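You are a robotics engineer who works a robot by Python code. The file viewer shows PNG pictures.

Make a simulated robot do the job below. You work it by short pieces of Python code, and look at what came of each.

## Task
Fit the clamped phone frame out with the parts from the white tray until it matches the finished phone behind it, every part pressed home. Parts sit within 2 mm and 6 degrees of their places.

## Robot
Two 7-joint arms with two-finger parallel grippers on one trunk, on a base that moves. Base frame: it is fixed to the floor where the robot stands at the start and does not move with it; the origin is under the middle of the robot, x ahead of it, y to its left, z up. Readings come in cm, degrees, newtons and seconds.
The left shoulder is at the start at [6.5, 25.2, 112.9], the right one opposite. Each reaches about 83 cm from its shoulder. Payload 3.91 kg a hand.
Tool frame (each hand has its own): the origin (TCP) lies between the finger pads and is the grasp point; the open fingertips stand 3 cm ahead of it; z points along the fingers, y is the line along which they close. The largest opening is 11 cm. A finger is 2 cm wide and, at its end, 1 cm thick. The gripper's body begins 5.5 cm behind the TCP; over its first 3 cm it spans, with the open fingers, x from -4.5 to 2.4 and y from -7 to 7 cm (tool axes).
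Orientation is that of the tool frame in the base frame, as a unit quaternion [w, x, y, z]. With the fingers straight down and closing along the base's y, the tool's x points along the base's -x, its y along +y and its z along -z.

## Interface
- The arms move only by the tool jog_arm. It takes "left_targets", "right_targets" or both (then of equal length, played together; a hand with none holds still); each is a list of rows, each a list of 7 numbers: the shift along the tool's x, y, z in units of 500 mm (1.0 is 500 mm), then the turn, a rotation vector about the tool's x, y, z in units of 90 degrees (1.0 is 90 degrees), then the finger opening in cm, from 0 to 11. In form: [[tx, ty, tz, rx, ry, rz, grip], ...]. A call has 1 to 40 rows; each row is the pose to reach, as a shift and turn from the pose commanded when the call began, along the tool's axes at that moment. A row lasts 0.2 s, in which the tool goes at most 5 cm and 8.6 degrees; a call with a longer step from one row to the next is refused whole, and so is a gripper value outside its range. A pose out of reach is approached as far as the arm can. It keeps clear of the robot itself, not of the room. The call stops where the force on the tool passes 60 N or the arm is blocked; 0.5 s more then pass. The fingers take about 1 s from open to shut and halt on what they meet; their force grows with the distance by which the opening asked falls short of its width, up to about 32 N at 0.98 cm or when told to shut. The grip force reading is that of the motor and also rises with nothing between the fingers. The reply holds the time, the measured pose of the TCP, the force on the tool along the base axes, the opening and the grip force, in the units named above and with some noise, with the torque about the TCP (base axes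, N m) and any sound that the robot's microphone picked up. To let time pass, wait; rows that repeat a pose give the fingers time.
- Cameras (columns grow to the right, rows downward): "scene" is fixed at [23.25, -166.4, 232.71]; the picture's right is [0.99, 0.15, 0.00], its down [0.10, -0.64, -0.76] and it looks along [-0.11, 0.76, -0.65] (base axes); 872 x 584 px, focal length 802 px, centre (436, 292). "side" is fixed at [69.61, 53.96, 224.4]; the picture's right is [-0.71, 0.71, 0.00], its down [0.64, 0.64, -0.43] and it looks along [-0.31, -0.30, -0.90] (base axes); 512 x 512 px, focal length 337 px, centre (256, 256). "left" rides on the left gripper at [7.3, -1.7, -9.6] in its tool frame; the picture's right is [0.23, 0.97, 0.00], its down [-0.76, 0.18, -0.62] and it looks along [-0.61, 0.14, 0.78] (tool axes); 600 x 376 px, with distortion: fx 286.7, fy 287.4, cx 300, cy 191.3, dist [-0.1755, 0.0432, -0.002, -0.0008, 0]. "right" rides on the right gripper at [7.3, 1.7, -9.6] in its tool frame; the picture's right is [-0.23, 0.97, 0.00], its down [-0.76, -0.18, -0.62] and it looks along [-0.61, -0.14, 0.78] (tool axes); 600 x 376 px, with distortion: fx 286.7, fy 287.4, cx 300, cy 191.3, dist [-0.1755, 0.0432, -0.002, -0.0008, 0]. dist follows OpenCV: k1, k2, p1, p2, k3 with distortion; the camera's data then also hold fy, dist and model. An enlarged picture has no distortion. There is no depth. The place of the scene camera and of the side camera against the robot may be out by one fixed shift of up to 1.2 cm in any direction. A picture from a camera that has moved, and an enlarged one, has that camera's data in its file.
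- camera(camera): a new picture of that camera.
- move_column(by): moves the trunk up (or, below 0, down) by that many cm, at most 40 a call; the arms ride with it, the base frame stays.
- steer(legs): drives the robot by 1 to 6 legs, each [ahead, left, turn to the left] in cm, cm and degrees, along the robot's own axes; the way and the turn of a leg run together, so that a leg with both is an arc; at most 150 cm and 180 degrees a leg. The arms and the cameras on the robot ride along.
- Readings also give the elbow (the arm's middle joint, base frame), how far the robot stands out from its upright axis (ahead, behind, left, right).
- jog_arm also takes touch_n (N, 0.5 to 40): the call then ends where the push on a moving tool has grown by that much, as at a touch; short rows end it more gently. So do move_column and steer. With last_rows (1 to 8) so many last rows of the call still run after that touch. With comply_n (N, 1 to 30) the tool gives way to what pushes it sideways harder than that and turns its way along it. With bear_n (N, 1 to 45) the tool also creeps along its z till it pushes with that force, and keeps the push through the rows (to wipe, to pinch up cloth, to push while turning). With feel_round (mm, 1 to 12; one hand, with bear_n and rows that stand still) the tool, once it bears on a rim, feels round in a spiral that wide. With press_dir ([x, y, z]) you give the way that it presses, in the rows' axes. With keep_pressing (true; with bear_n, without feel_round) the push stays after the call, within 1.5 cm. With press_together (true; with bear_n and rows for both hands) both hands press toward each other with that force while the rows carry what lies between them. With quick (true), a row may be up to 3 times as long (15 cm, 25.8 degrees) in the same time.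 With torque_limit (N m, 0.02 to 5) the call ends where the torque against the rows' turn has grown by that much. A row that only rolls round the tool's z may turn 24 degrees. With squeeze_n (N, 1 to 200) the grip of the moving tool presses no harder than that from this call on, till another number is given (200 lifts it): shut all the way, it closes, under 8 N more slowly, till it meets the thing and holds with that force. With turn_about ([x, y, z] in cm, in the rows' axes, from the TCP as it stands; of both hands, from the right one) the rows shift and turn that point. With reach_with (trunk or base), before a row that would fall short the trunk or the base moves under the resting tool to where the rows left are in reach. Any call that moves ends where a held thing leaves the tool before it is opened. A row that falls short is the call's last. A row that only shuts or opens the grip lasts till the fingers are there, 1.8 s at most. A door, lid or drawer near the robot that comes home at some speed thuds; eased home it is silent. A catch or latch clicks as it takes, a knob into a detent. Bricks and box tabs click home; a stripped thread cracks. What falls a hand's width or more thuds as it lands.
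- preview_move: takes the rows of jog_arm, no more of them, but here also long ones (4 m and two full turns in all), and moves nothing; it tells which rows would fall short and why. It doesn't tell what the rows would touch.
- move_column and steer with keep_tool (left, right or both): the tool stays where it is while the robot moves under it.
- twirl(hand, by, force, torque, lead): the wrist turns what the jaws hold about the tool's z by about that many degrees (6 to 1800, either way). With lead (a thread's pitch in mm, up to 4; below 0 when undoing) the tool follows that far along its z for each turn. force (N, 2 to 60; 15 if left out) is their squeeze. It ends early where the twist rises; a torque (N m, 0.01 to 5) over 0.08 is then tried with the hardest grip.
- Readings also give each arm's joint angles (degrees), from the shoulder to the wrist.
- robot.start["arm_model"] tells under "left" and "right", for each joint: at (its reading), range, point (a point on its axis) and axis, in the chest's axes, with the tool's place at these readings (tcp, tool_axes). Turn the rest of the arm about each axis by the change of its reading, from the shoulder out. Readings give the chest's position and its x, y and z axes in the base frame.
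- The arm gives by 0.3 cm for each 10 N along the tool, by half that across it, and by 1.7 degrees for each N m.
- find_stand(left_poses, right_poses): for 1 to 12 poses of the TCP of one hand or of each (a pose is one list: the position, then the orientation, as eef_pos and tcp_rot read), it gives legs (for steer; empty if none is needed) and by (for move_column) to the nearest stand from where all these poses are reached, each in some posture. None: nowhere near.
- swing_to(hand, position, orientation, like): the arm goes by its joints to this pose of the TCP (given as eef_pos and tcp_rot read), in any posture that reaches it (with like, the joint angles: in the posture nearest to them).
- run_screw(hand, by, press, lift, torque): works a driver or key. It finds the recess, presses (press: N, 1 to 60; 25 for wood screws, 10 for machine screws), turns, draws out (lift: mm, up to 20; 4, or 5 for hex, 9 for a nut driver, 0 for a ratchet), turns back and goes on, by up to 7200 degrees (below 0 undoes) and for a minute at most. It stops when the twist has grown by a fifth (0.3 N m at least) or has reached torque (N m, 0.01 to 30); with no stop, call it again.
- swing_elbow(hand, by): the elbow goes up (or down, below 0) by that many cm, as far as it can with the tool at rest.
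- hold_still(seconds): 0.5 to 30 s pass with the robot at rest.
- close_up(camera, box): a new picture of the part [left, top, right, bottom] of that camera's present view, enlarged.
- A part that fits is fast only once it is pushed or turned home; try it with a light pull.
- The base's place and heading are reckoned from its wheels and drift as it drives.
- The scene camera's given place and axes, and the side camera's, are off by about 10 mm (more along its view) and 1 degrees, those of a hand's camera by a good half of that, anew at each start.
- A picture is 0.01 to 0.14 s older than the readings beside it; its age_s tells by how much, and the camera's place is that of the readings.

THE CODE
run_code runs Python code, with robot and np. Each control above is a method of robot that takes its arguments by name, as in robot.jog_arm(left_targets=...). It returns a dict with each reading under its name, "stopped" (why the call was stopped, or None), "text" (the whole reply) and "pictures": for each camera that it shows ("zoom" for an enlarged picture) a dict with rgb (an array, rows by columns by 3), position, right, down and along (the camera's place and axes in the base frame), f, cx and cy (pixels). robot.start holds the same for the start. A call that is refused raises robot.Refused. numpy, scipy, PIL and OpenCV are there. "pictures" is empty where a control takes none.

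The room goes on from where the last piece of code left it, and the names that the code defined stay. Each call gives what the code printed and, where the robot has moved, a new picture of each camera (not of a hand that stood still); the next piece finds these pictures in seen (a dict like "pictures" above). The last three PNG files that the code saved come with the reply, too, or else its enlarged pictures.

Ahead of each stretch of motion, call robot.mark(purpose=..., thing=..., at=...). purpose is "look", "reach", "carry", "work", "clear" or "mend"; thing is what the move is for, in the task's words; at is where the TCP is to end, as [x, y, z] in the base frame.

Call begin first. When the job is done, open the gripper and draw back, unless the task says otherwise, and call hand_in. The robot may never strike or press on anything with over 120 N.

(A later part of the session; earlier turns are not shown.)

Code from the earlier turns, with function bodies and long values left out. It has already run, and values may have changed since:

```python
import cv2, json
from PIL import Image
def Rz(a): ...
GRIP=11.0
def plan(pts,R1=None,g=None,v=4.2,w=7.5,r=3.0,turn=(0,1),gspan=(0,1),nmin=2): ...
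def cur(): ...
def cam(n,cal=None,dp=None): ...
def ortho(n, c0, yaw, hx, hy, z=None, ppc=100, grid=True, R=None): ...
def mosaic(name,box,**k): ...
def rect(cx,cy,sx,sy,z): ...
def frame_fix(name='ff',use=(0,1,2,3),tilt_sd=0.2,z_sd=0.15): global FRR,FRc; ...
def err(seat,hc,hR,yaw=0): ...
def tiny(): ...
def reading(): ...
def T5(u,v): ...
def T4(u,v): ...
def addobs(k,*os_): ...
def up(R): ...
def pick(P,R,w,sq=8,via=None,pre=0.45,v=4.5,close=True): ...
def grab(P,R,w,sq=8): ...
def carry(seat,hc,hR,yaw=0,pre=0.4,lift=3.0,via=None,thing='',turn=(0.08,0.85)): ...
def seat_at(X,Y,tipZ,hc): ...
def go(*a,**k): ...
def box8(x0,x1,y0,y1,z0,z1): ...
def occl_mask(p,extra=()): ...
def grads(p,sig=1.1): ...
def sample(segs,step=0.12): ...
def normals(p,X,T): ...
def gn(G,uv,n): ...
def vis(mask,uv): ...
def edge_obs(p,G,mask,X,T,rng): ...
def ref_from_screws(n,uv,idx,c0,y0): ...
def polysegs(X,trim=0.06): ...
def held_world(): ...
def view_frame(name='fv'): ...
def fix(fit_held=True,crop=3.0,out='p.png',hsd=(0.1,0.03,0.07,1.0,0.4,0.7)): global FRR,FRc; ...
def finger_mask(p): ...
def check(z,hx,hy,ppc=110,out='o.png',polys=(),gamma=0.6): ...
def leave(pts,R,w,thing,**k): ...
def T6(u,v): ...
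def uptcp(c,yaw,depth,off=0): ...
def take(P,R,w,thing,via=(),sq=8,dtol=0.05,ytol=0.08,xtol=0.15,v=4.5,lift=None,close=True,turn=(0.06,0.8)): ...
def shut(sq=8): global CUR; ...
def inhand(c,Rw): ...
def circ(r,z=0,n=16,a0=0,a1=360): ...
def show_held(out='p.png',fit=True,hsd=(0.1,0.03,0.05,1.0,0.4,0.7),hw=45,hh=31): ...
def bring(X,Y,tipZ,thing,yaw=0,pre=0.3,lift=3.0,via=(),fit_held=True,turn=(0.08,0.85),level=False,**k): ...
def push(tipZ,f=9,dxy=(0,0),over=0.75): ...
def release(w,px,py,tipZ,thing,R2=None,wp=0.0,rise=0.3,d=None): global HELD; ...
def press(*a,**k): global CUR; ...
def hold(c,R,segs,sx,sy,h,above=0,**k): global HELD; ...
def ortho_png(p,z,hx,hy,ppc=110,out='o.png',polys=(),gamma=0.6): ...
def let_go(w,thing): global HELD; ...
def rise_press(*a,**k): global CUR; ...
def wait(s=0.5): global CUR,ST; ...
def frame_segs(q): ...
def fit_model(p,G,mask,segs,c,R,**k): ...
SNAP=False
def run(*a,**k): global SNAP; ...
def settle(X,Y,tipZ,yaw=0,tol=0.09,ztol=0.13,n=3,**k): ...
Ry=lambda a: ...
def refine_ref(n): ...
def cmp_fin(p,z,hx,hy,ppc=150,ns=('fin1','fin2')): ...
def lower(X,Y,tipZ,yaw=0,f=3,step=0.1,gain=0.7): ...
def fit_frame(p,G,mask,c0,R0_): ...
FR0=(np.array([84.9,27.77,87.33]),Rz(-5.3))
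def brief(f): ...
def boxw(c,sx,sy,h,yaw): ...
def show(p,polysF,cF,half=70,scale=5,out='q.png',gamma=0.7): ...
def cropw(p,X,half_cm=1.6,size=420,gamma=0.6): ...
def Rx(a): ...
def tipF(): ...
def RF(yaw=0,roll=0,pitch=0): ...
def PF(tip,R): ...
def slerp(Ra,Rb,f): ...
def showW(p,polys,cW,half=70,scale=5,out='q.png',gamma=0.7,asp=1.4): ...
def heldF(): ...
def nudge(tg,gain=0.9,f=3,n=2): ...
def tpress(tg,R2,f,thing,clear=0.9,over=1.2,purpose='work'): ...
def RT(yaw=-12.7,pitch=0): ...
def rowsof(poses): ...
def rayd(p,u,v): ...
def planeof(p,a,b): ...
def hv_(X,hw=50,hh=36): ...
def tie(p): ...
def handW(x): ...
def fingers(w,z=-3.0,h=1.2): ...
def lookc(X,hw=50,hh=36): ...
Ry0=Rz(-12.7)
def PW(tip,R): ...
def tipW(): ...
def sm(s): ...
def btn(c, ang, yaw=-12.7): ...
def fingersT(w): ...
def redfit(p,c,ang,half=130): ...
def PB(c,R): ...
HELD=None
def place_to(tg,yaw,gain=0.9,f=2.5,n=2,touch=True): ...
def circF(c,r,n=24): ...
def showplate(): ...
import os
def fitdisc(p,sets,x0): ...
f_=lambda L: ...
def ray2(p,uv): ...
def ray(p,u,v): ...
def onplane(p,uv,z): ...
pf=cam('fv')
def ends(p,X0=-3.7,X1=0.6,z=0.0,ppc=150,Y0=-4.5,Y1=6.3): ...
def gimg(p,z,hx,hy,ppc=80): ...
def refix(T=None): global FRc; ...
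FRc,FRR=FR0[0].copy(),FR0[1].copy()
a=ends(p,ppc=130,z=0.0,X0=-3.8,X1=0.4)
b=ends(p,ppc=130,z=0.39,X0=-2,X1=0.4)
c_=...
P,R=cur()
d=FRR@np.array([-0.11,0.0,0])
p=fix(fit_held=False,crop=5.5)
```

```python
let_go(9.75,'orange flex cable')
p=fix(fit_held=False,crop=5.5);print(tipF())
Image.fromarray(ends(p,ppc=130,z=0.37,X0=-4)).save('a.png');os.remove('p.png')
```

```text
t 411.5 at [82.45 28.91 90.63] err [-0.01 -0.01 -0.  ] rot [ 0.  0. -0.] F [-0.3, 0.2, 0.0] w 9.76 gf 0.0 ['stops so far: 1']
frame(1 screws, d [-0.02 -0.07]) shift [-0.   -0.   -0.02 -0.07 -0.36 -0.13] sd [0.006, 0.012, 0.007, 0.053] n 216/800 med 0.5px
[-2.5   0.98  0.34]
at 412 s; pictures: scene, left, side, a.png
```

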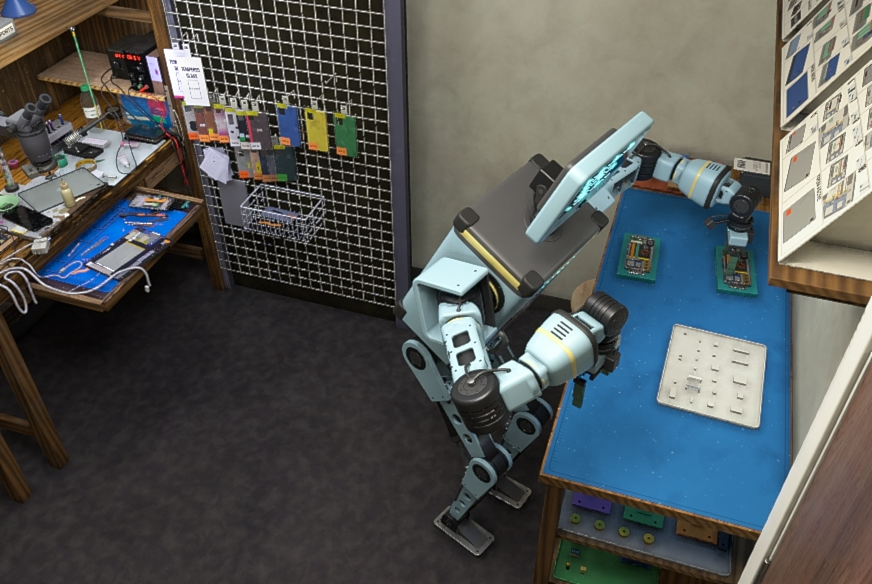

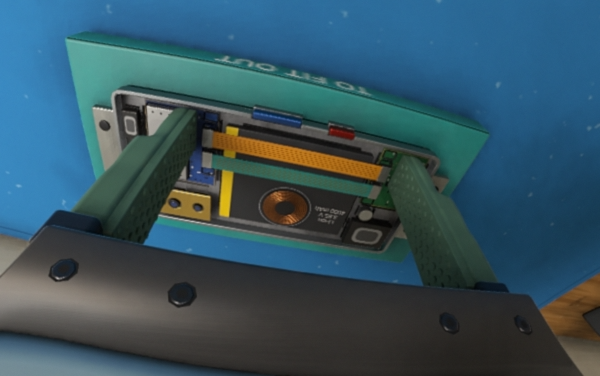

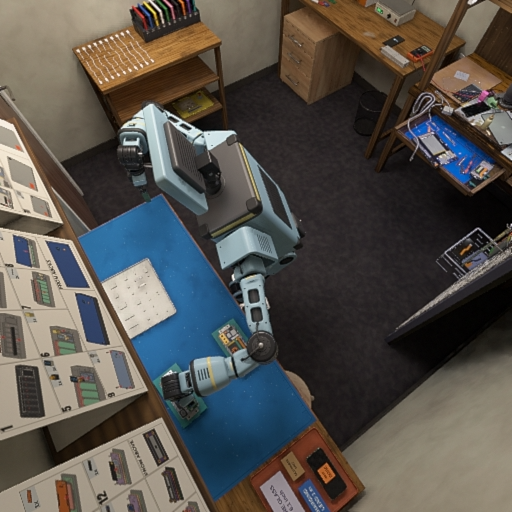

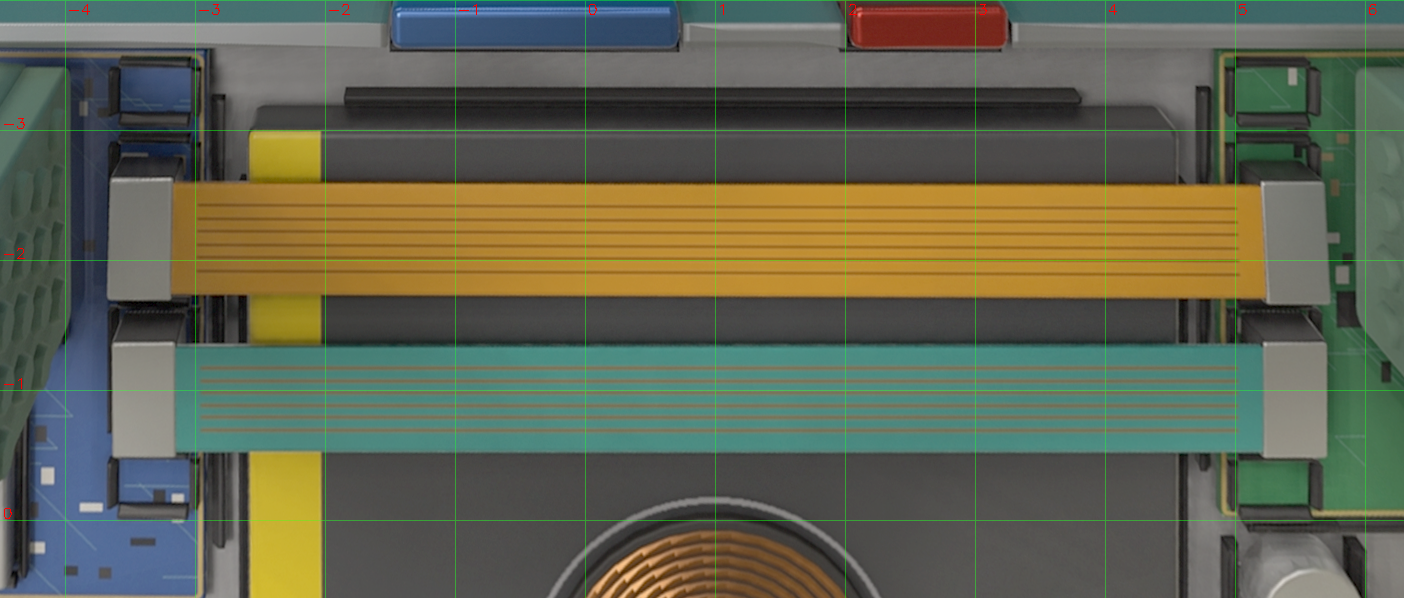

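```python
P,R=cur();t=tipF();robot.mark(purpose='work',thing='orange flex cable',at=list(PF([-2.48,1,0.44],R)))
poses=[(PF([t[0],t[1],0.72],R),R,9.75),(PF([-2.42,1.0,0.75],R),R,7.85)]+[(PF([-2.42-0.012*i,1.0,z],R),R,7.85) for i,z in enumerate([0.6,0.48,0.36,0.23,0.1,-0.03,-0.16,-0.29,-0.42,-0.55])]
r=run(poses,touch_n=11);print(SNAP)
p=fix(fit_held=False,crop=5.5);print(tipF())
Image.fromarray(ends(p,ppc=130,z=0.37,X0=-4)).save('a.png');os.remove('p.png')
```

```text
t 414.4 at [82.59 28.89 90.74] err [ 0.16 -0.04  0.99] rot [ 0.02  0.09 -0.24] F [-0.4, -0.1, -0.1] w 7.84 gf 0.2 ['heard: snap', 'stops so far: 1', 'stopped in row 11 (left hand): the force on the tool changed']
True
frame(2 screws, d [-0.03 -0.09]) shift [ 0.01 -0.01  0.01 -0.03 -0.1  -0.25] sd [0.003, 0.007, 0.004, 0.043] n 384/800 med 0.3px
[-2.37  0.99  0.41]
at 414 s; pictures: scene, left, side, a.png
```

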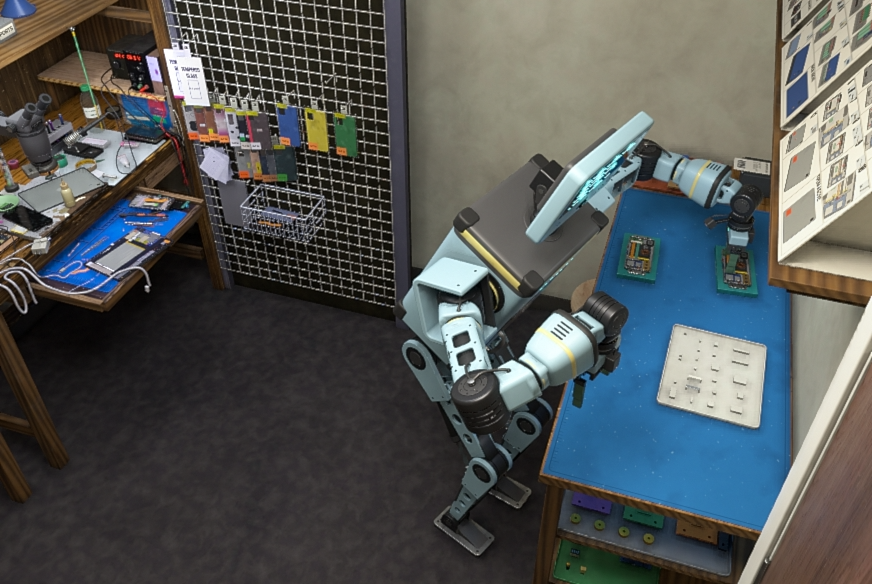

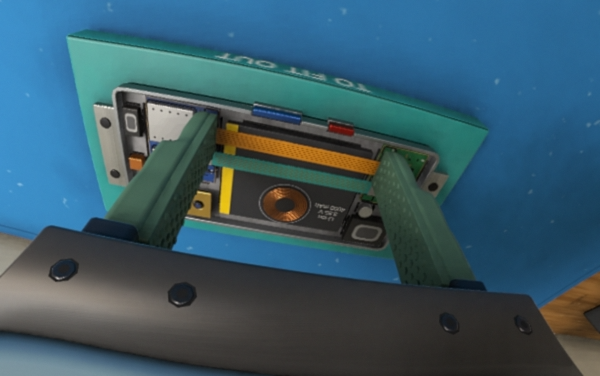

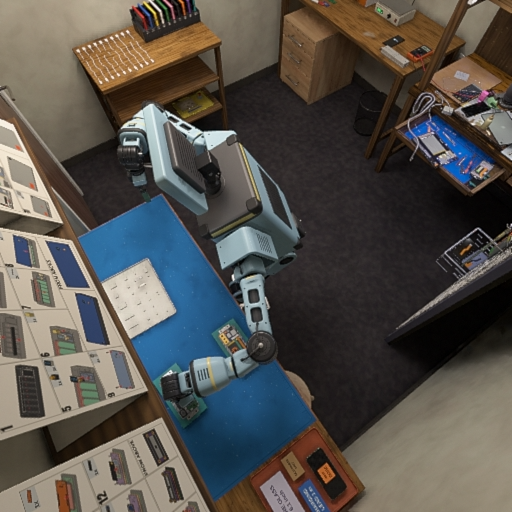

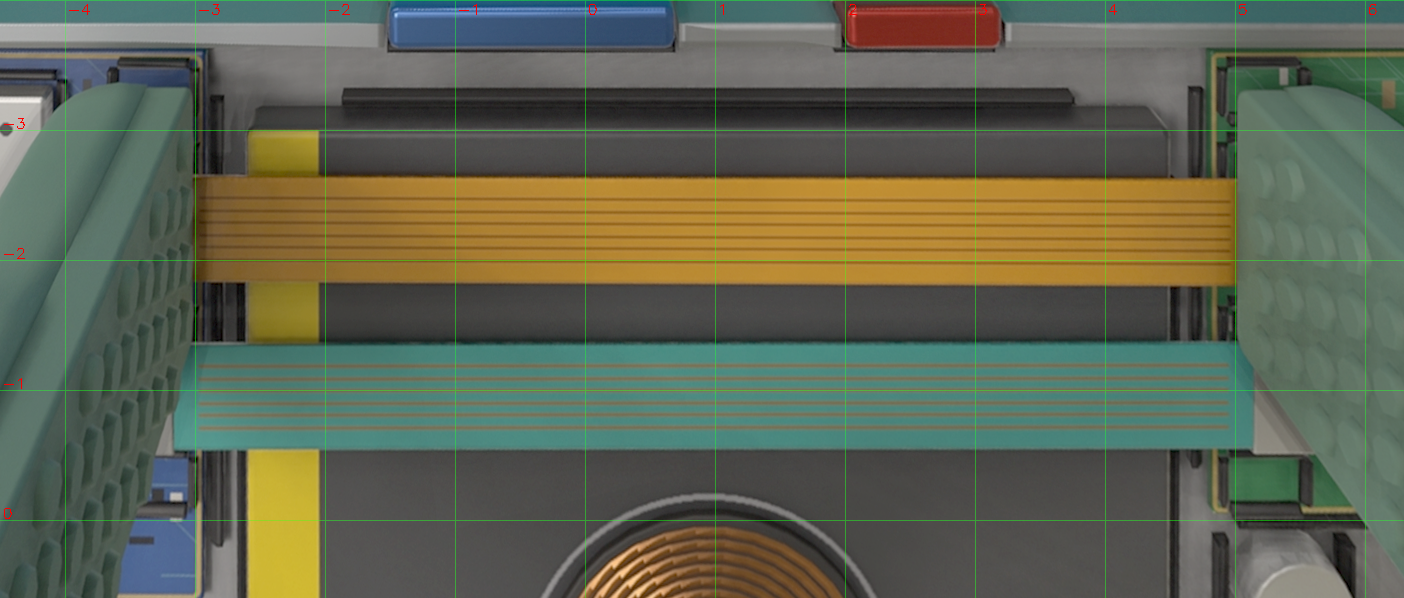

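```python
CUR=reading();P,R=cur()
cG=np.array([67.8,-21.24,86.67])+Ry0@np.array([-0.02,-0.42,0])
Pg,Rg=uptcp(cG,-12.9,0.16,0)
robot.mark(purpose='reach',thing='gray bracket',at=list(Pg))
poses=plan([P+[0,0,3.2],Pg+[2,7,6.0],Pg+[0,0,3.0],Pg+[0,0,1.0]],Rg,1.7,v=4.5,turn=(0.06,0.85),gspan=(0.08,1),r=2.0)
r=run(poses,squeeze_n=200)
def brk(c,yaw=-12.9,hy=(-2,2),save=True):
    m=mosaic('h',[240,70,390,215]);p=cam('h')
    im=ortho(p,c,yaw,(-2.5,2.5),hy,z=0,ppc=180);im=(255*(im/255.)**0.8).astype(np.uint8)
    if save: Image.fromarray(im).save('a.png')
    print('tip',Rz(yaw).T@(tipW()-c));return p,im
p,im=brk(cG,hy=(-2,5))
```

```text
t 417.9 at [ 68.04 -21.28  90.51] err [0.35 0.37 0.  ] rot [-0.23  0.1   0.34] F [-0.2, 0.1, 0.2] w 1.68 gf 0.0 ['stops so far: 1']
tip [0.26 0.43 0.78]
at 418 s; pictures: scene, left, side, a.png
```

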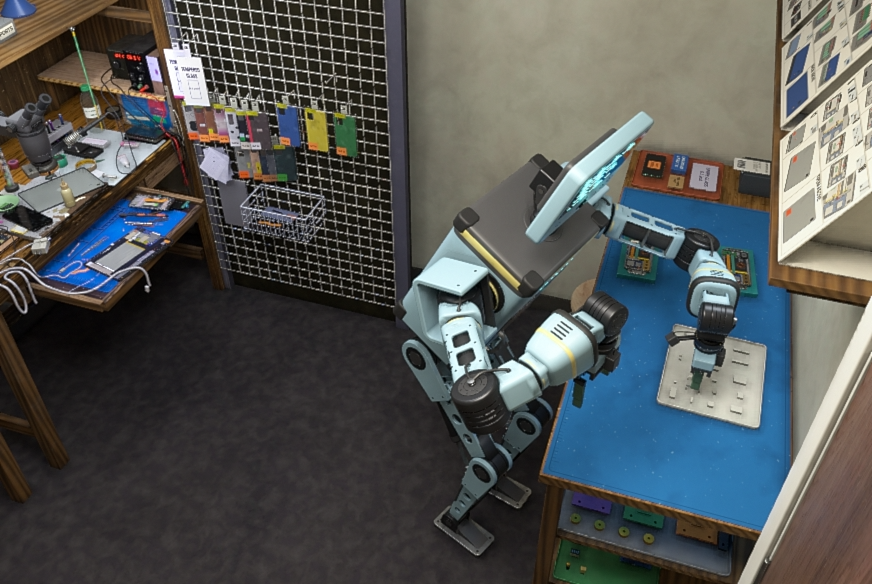

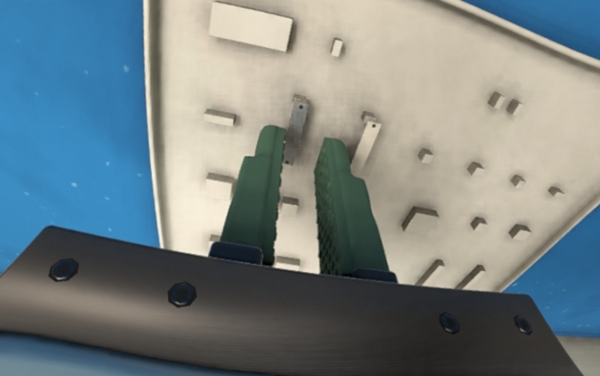

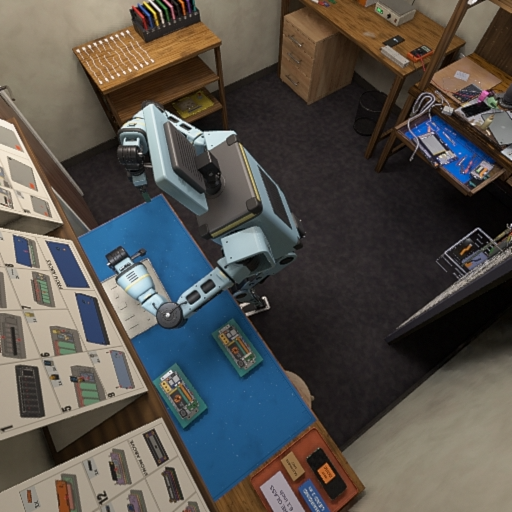

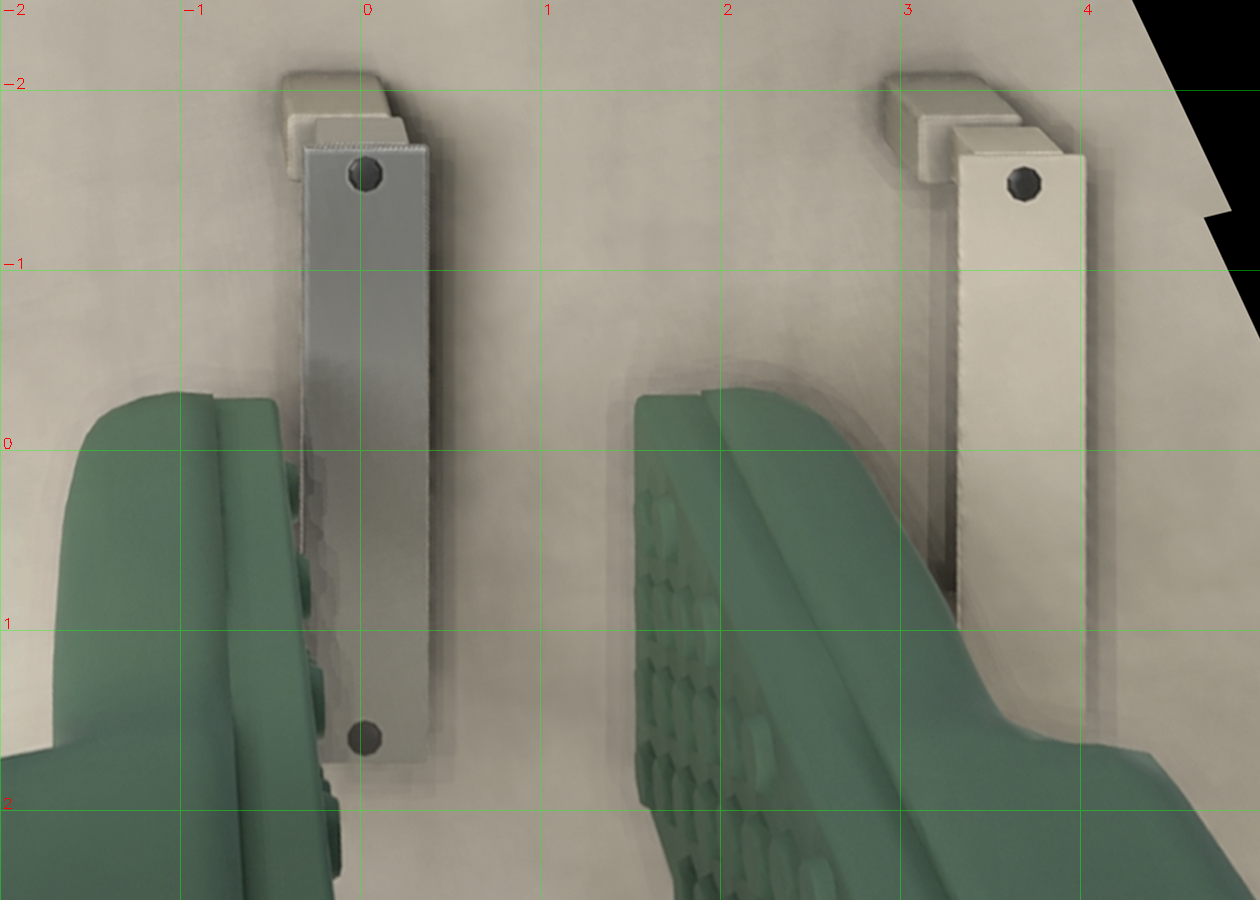

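```python
cW=cG+Rz(-12.9)@np.array([0.09,3.69,0]);cG=cG+Rz(-12.9)@np.array([0.03,0.027,0])
Pg,Rg=uptcp(cG,-12.9,0.16,0);P,R=cur()
robot.mark(purpose='reach',thing='gray bracket',at=list(Pg))
r=run([(np.r_[(P[:2]+Pg[:2]*3)/4,Pg[2]+0.75],Rg,1.7),(Pg+[0,0,0.4],Rg,1.7),(Pg+[0,0,0.15],Rg,1.7),(Pg+[0,0,0.04],Rg,1.7)])
p,im=brk(cG)
```

```text
t 418.9 at [ 67.65 -21.88  89.54] err [-0.07 -0.25 -0.01] rot [ 0.29  0.12 -0.07] F [0.5, 0.6, 0.3] w 1.68 gf 0.1 ['stops so far: 1']
tip [-0.02 -0.25 -0.19]
at 419 s; pictures: scene, left, side, a.png
```

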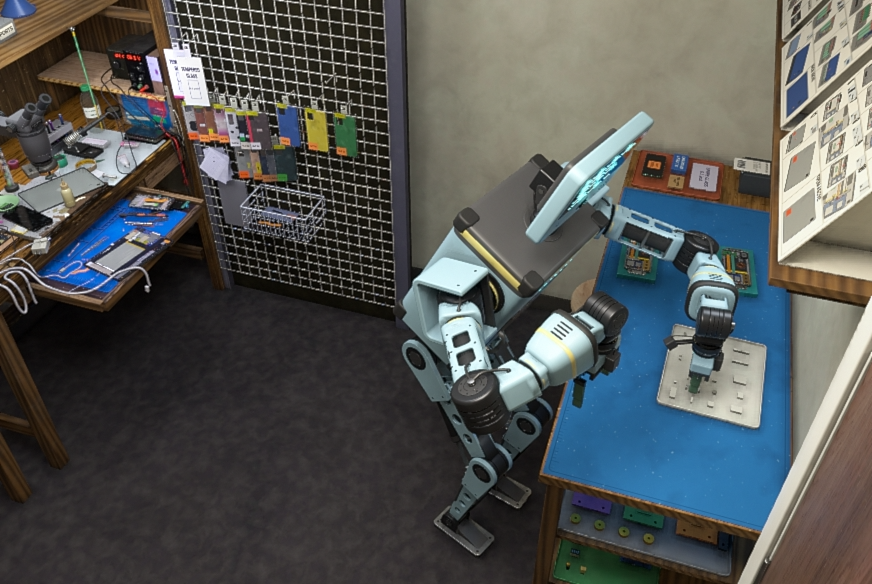

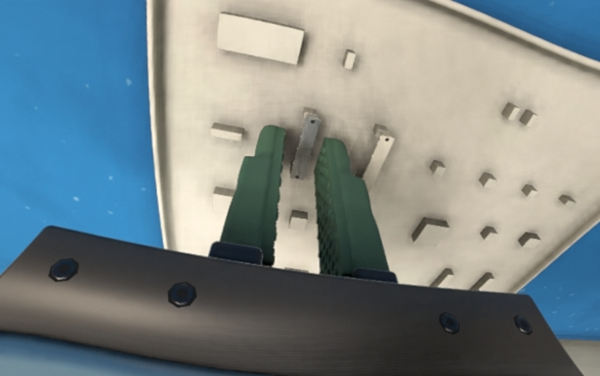

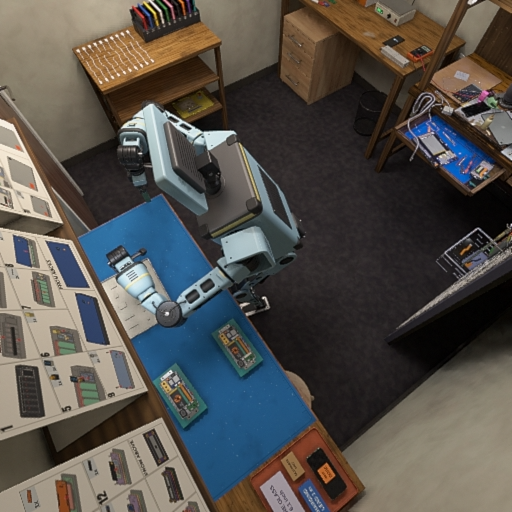

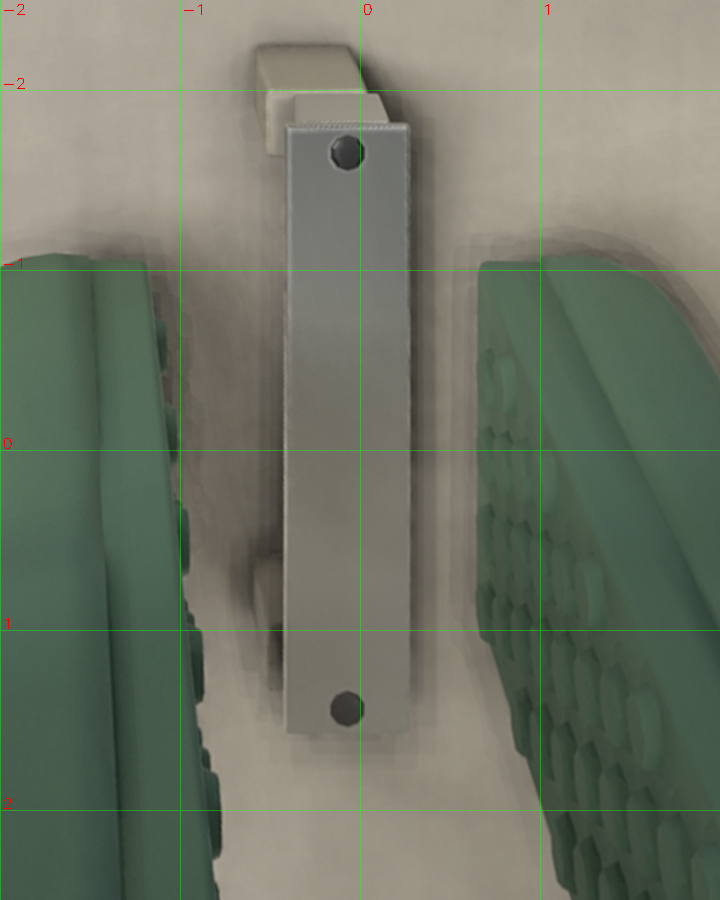

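```python
P,R=cur();d=Ry0@np.array([0,0.14,0])+[0,0,-0.11]
r=run([(P+d,R,1.7)])
p,im=brk(cG)
```

```text
t 419.4 at [ 67.64 -21.86  89.52] err [-0.04 -0.11  0.09] rot [-0.02 -0.01  0.  ] F [0.3, 0.7, -0.1] w 1.68 gf 0.2 ['stops so far: 1']
tip [-0.04 -0.23 -0.21]
at 419 s; pictures: scene, side, a.png
```

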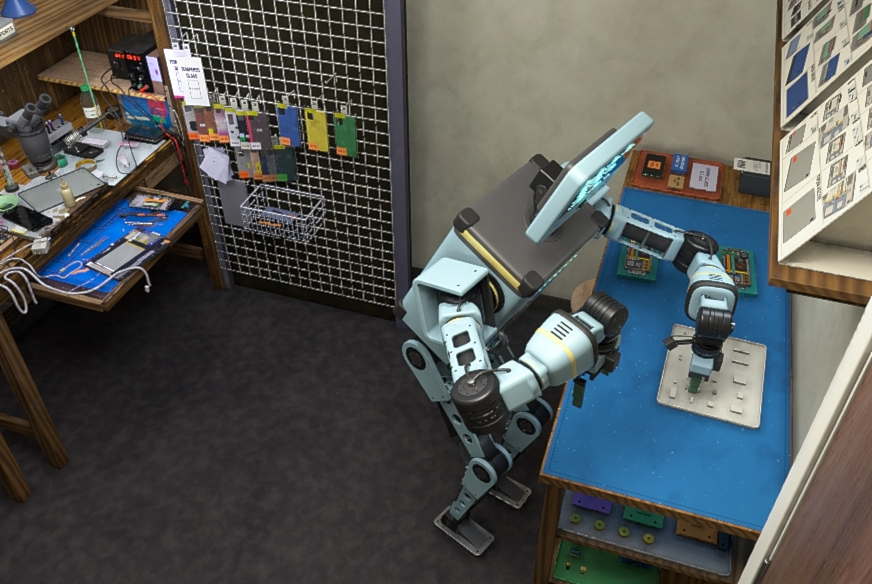

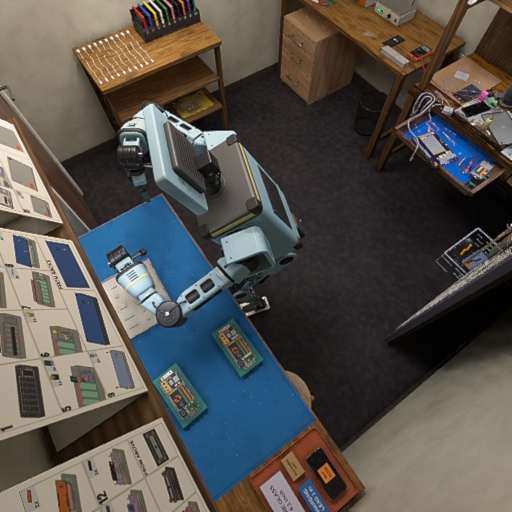

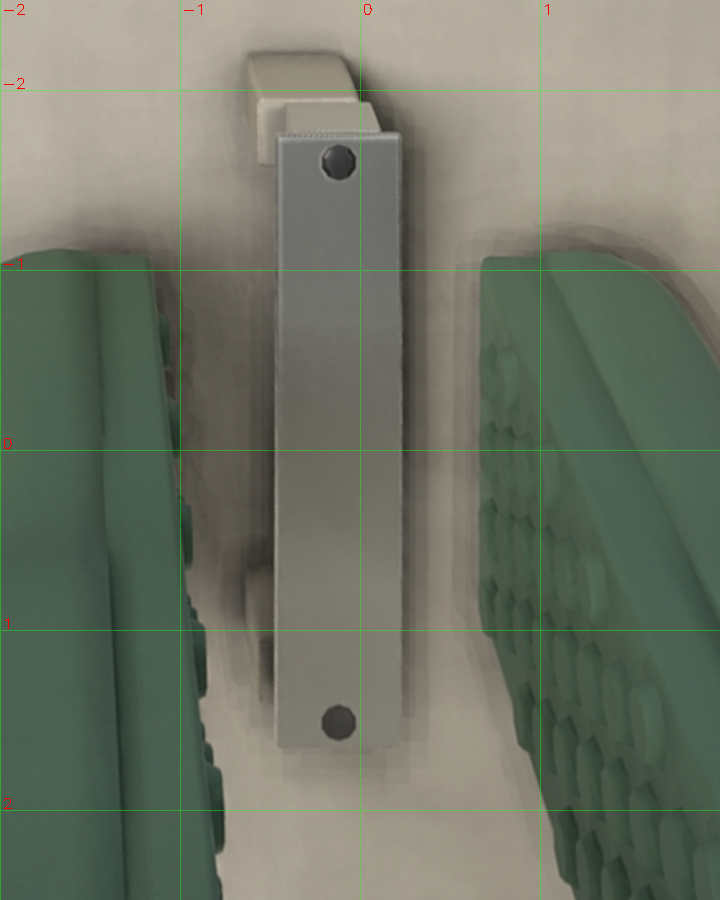

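```python
def dots(p,c,yaw=-12.9,sp=3.115):
    im=ortho(p,c,yaw,(-2.2,2.2),(-0.6,0.6),z=0,ppc=150,grid=False);g=cv2.cvtColor(im,cv2.COLOR_RGB2GRAY).astype(np.float32)
    g=np.log(g+5);k=np.zeros((51,51),np.float32);cv2.circle(k,(25,25),22,1,-1);k2=np.zeros_like(k);cv2.circle(k2,(25,25),14,1,-1);k=(k-k2)/(k-k2).sum()-k2/k2.sum()
    f=cv2.filter2D(g,-1,k);o=[]
    for x0 in(-1.56,1.56):
        i0=int((x0-0.3+2.2)*150);sub=f[i0:i0+90,45:135];i,j=np.unravel_index(np.argmax(cv2.GaussianBlur(sub,(0,0),2)),sub.shape)
        o.append(np.array(c)+Rz(yaw)@np.array([(i+i0)/150-2.2,(j+45)/150-0.6,0]))
    s=sp/np.linalg.norm(o[1]-o[0]);o=[p['position']+(q-p['position'])*s for q in o]
    cc=(o[0]+o[1])/2;d=o[1]-o[0];P,R=cur()
    print('in hand',up(R).T@(cc-P),'depth',round(cc[2]-tipW()[2],2),'yaw',round(np.degrees(np.arctan2(d[1],d[0])),2));return cc,np.degrees(np.arctan2(d[1],d[0]))
dots(p,cG)
P,R=cur();d=Ry0@np.array([0,0.08,0])
r=run([(P+d,R,1.7)])
p,im=brk(cG);cc,yw=dots(p,cG)
```

```text
in hand [-0.    0.11 -2.86] depth 0.2 yaw -13.02
t 419.9 at [ 67.59 -21.74  89.49] err [-0.07  0.04 -0.03] rot [ 0.01 -0.01  0.03] F [-0.8, 0.0, 0.1] w 1.68 gf 0.2 ['stops so far: 1']
tip [-0.11 -0.12 -0.24]
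in hand [ 0.04  0.03 -2.85] depth 0.21 yaw -13.02
at 420 s; pictures: scene, side, a.png
```

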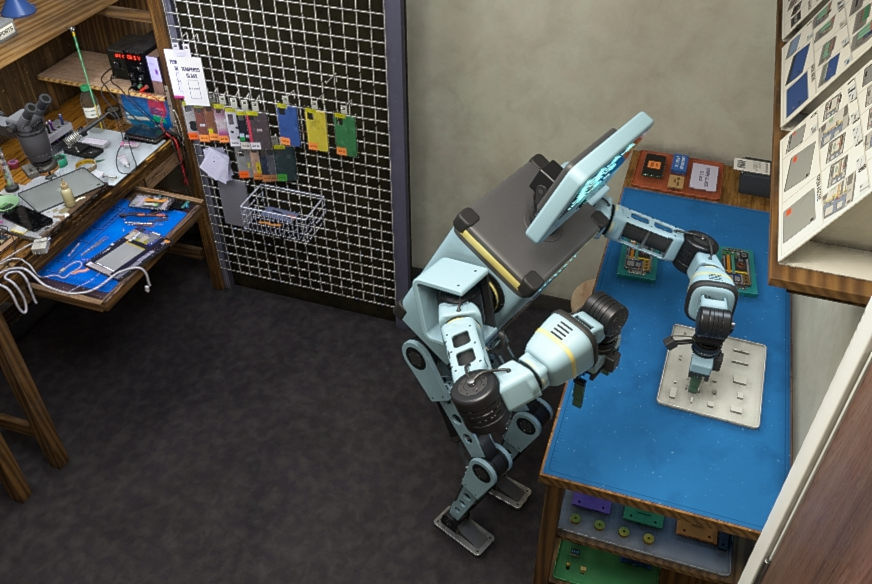

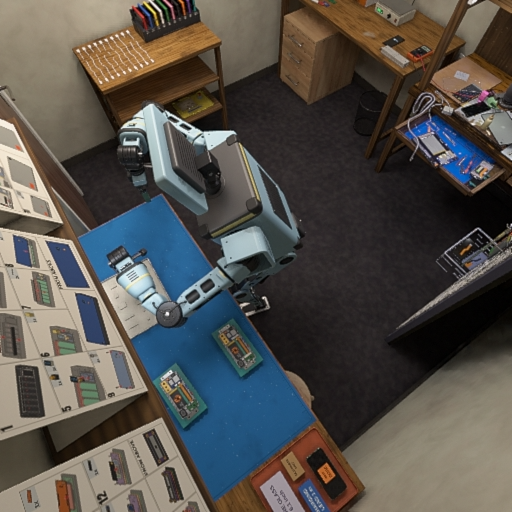

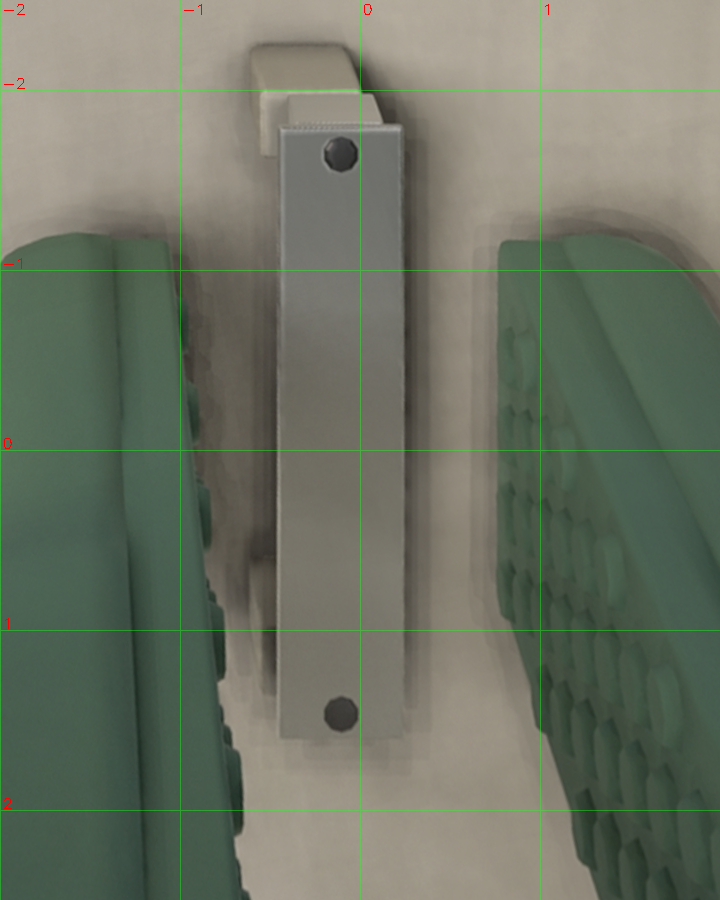

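```python
P,R=cur();hG=up(R).T@(cc-P);hG[1]=0
shut(5)
p,im=brk(cG)
```

```text
t 421.6 at [ 67.58 -21.74  89.49] err [-0.01 -0.   -0.  ] rot [-0.    0.01  0.  ] F [0.7, -0.3, 0.5] w 0.65 gf 6.2 ['stops so far: 1']
tip [-0.12 -0.13 -0.24]
at 422 s; pictures: scene, left, side, a.png
```

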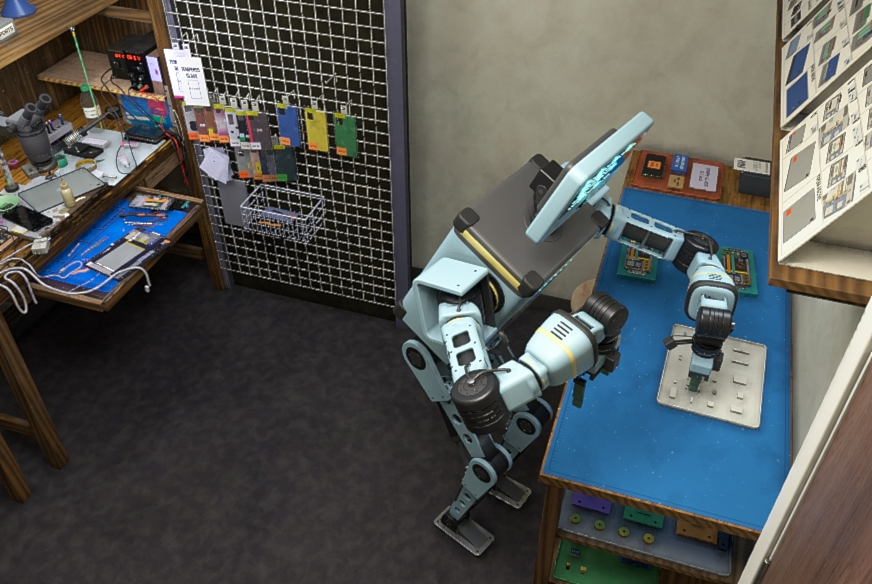

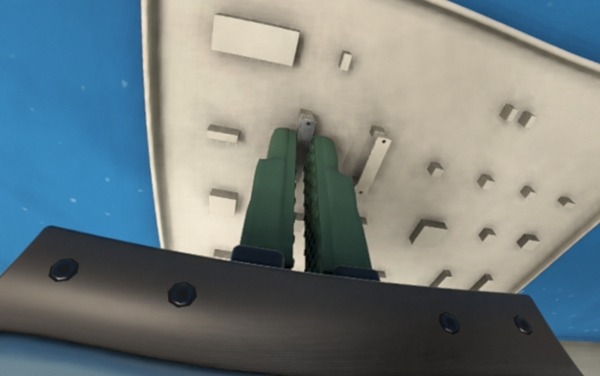

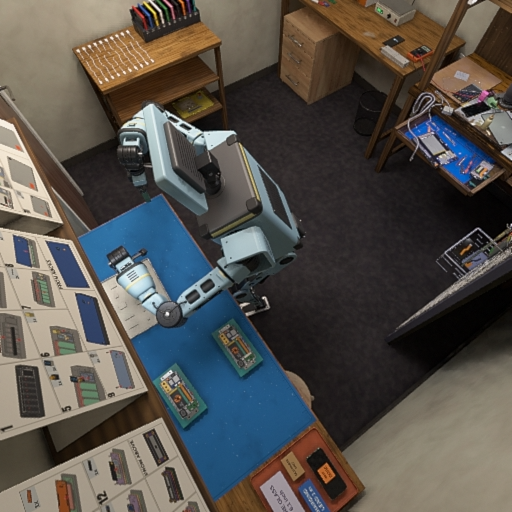

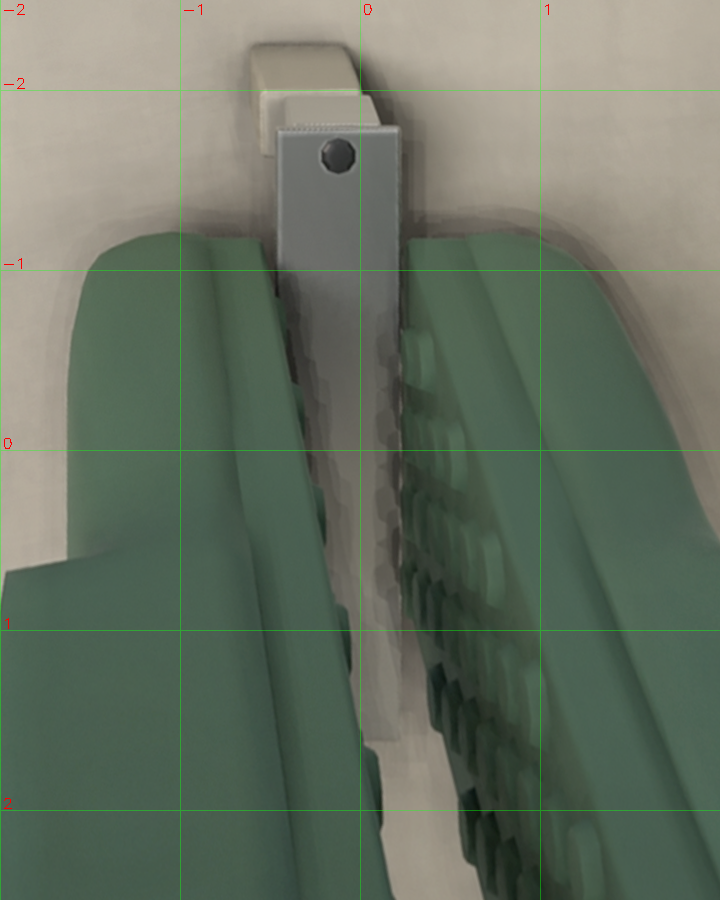

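```python
segs=polysegs(rect(0,0,3.4,0.68,0))+[(a+np.array([sx,0,0]),b+np.array([sx,0,0])) for sx in(-1.557,1.557) for a,b in circ(0.095,0,8)]
hold(hG+[0.01,0,0],np.eye(3),segs,3.4,0.68,0.52,0,sd=(0.05,0.03,0.03,0.3,0.3,0.3))
FRc,FRR=FR0[0].copy(),FR0[1].copy()
bring(-1.56,-3.41,0.45,'gray bracket',yaw=0,pre=0.35,crop=2.6,fit_held=False)
print(heldF(),tipF())
def bview(p,Y,z):
    a=ortho(p,FRc,0,(-3.9,0.7),(Y-1.3,Y+1.3),z=z,R=FRR,ppc=200);b=ortho(p,FRc,0,(-3.9,0.7),(Y-1.3,Y+1.3),z=0,R=FRR,ppc=200)
    Image.fromarray((255*(np.hstack([a,b])/255.)**0.65).astype(np.uint8)).save('a.png')
bview(cam('fv'),-3.41,heldF()[2])
```

```text
t 425.1 at [82.86 24.58 90.89] err [-0.12  0.06 -0.24] rot [ 0.   -0.04 -0.35] F [-0.3, 0.0, 0.0] w 0.65 gf 6.8 ['stops so far: 1']
pnp [84.86, 27.816, 87.318, -5.335, -0.038, 0.075] res px [ 0.2  0.1 -0.3 -0.2 -0.4 -0.7  0.5  0.9]
part-seat (frame axes) [-0.08  0.    0.12] yaw -0.32 tip Z 0.57
[-1.64 -3.41  0.72] [-1.69 -3.41  0.57]
at 425 s; pictures: scene, left, side, p.png, a.png
```

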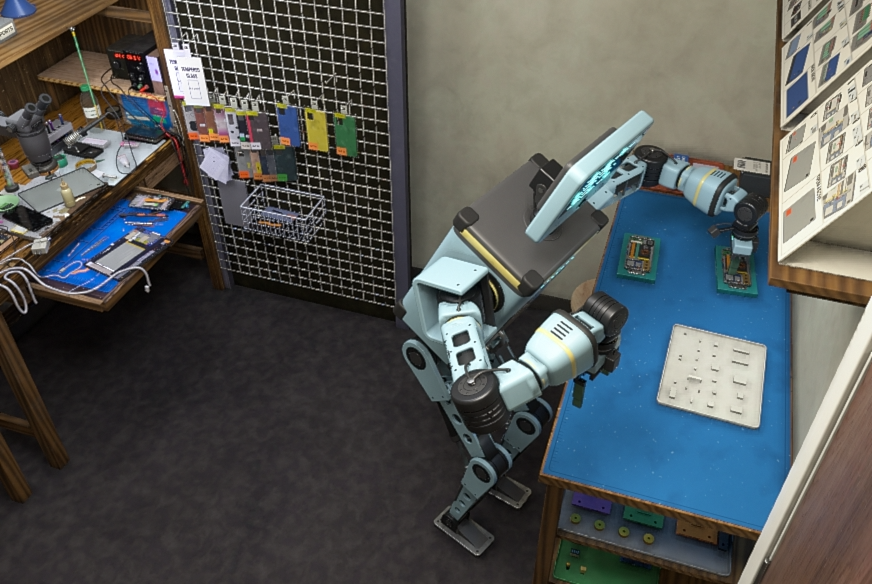

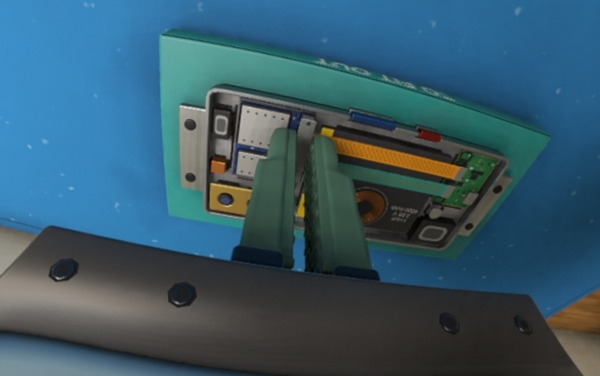

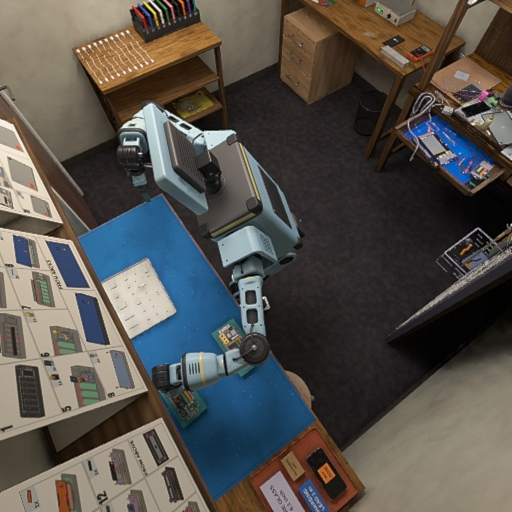

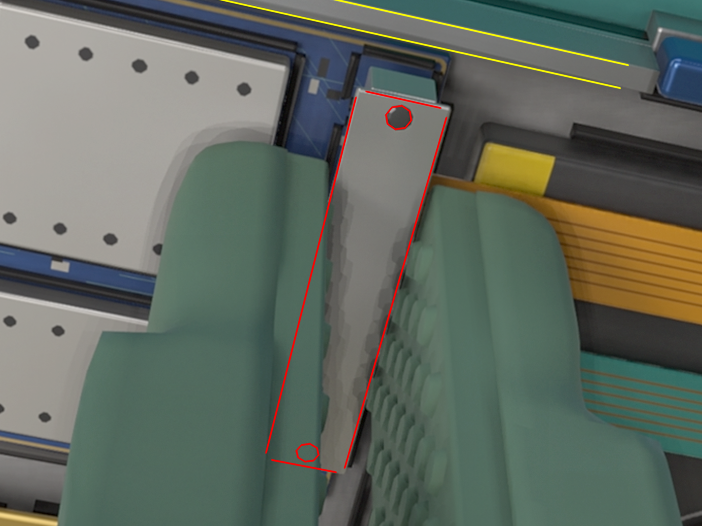

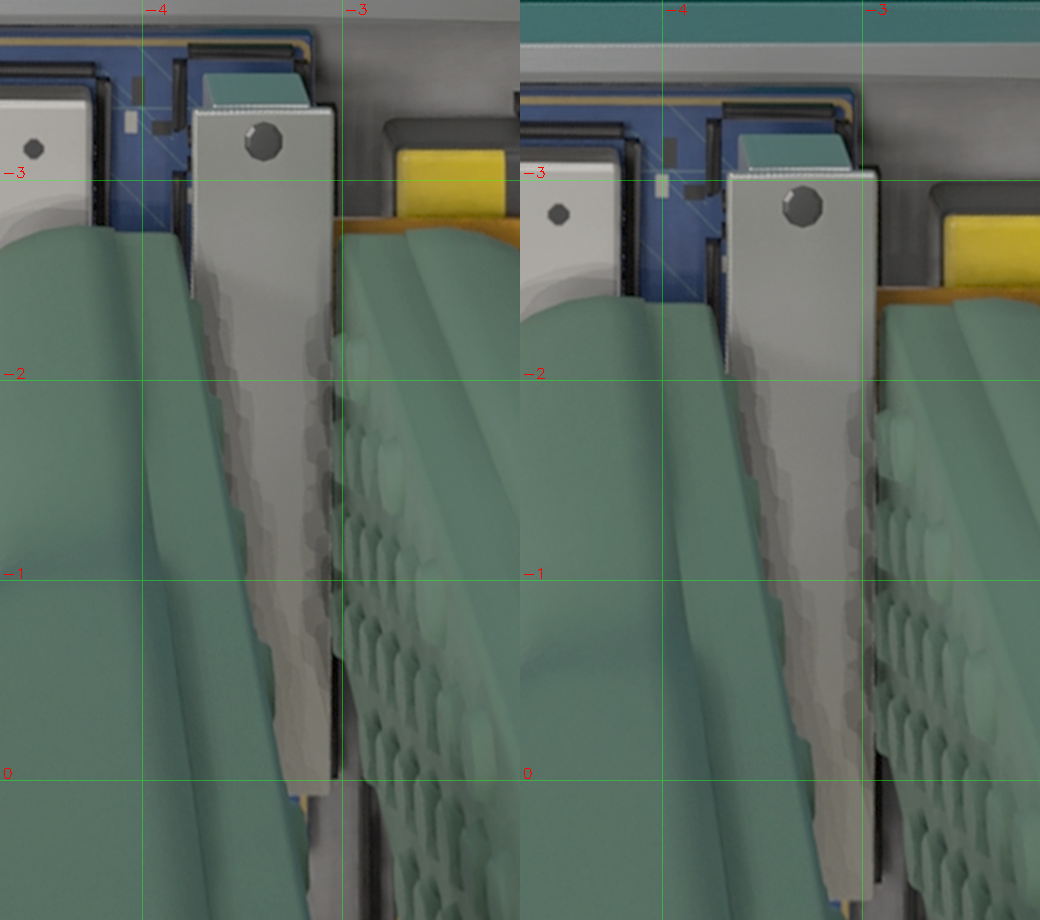

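```python
robot.mark(purpose='carry',thing='gray bracket',at=list(cur()[0]-[0,0,0.1]))
P,R=cur();d=FRR@np.array([0.06,0,0])
r=run([(P+d-[0,0,0.1],R,GRIP)],touch_n=2.5)
p=fix(fit_held=False,crop=2.6);print(heldF(),tipF());bview(p,-3.41,heldF()[2]);os.remove('p.png')
```

```text
t 425.6 at [82.97 24.66 90.76] err [ 0.05  0.09 -0.03] rot [-0.    0.03 -0.1 ] F [0.3, 0.2, -0.2] w 0.65 gf 7.2 ['stops so far: 1']
pnp [84.896, 27.888, 87.275, -5.461, -0.022, 0.072] res px [ 0.3 -0.1 -0.5  0.1 -0.4 -0.4  0.6  0.6]
[-1.56 -3.4   0.63] [-1.61 -3.4   0.48]
at 426 s; pictures: scene, side, a.png
```

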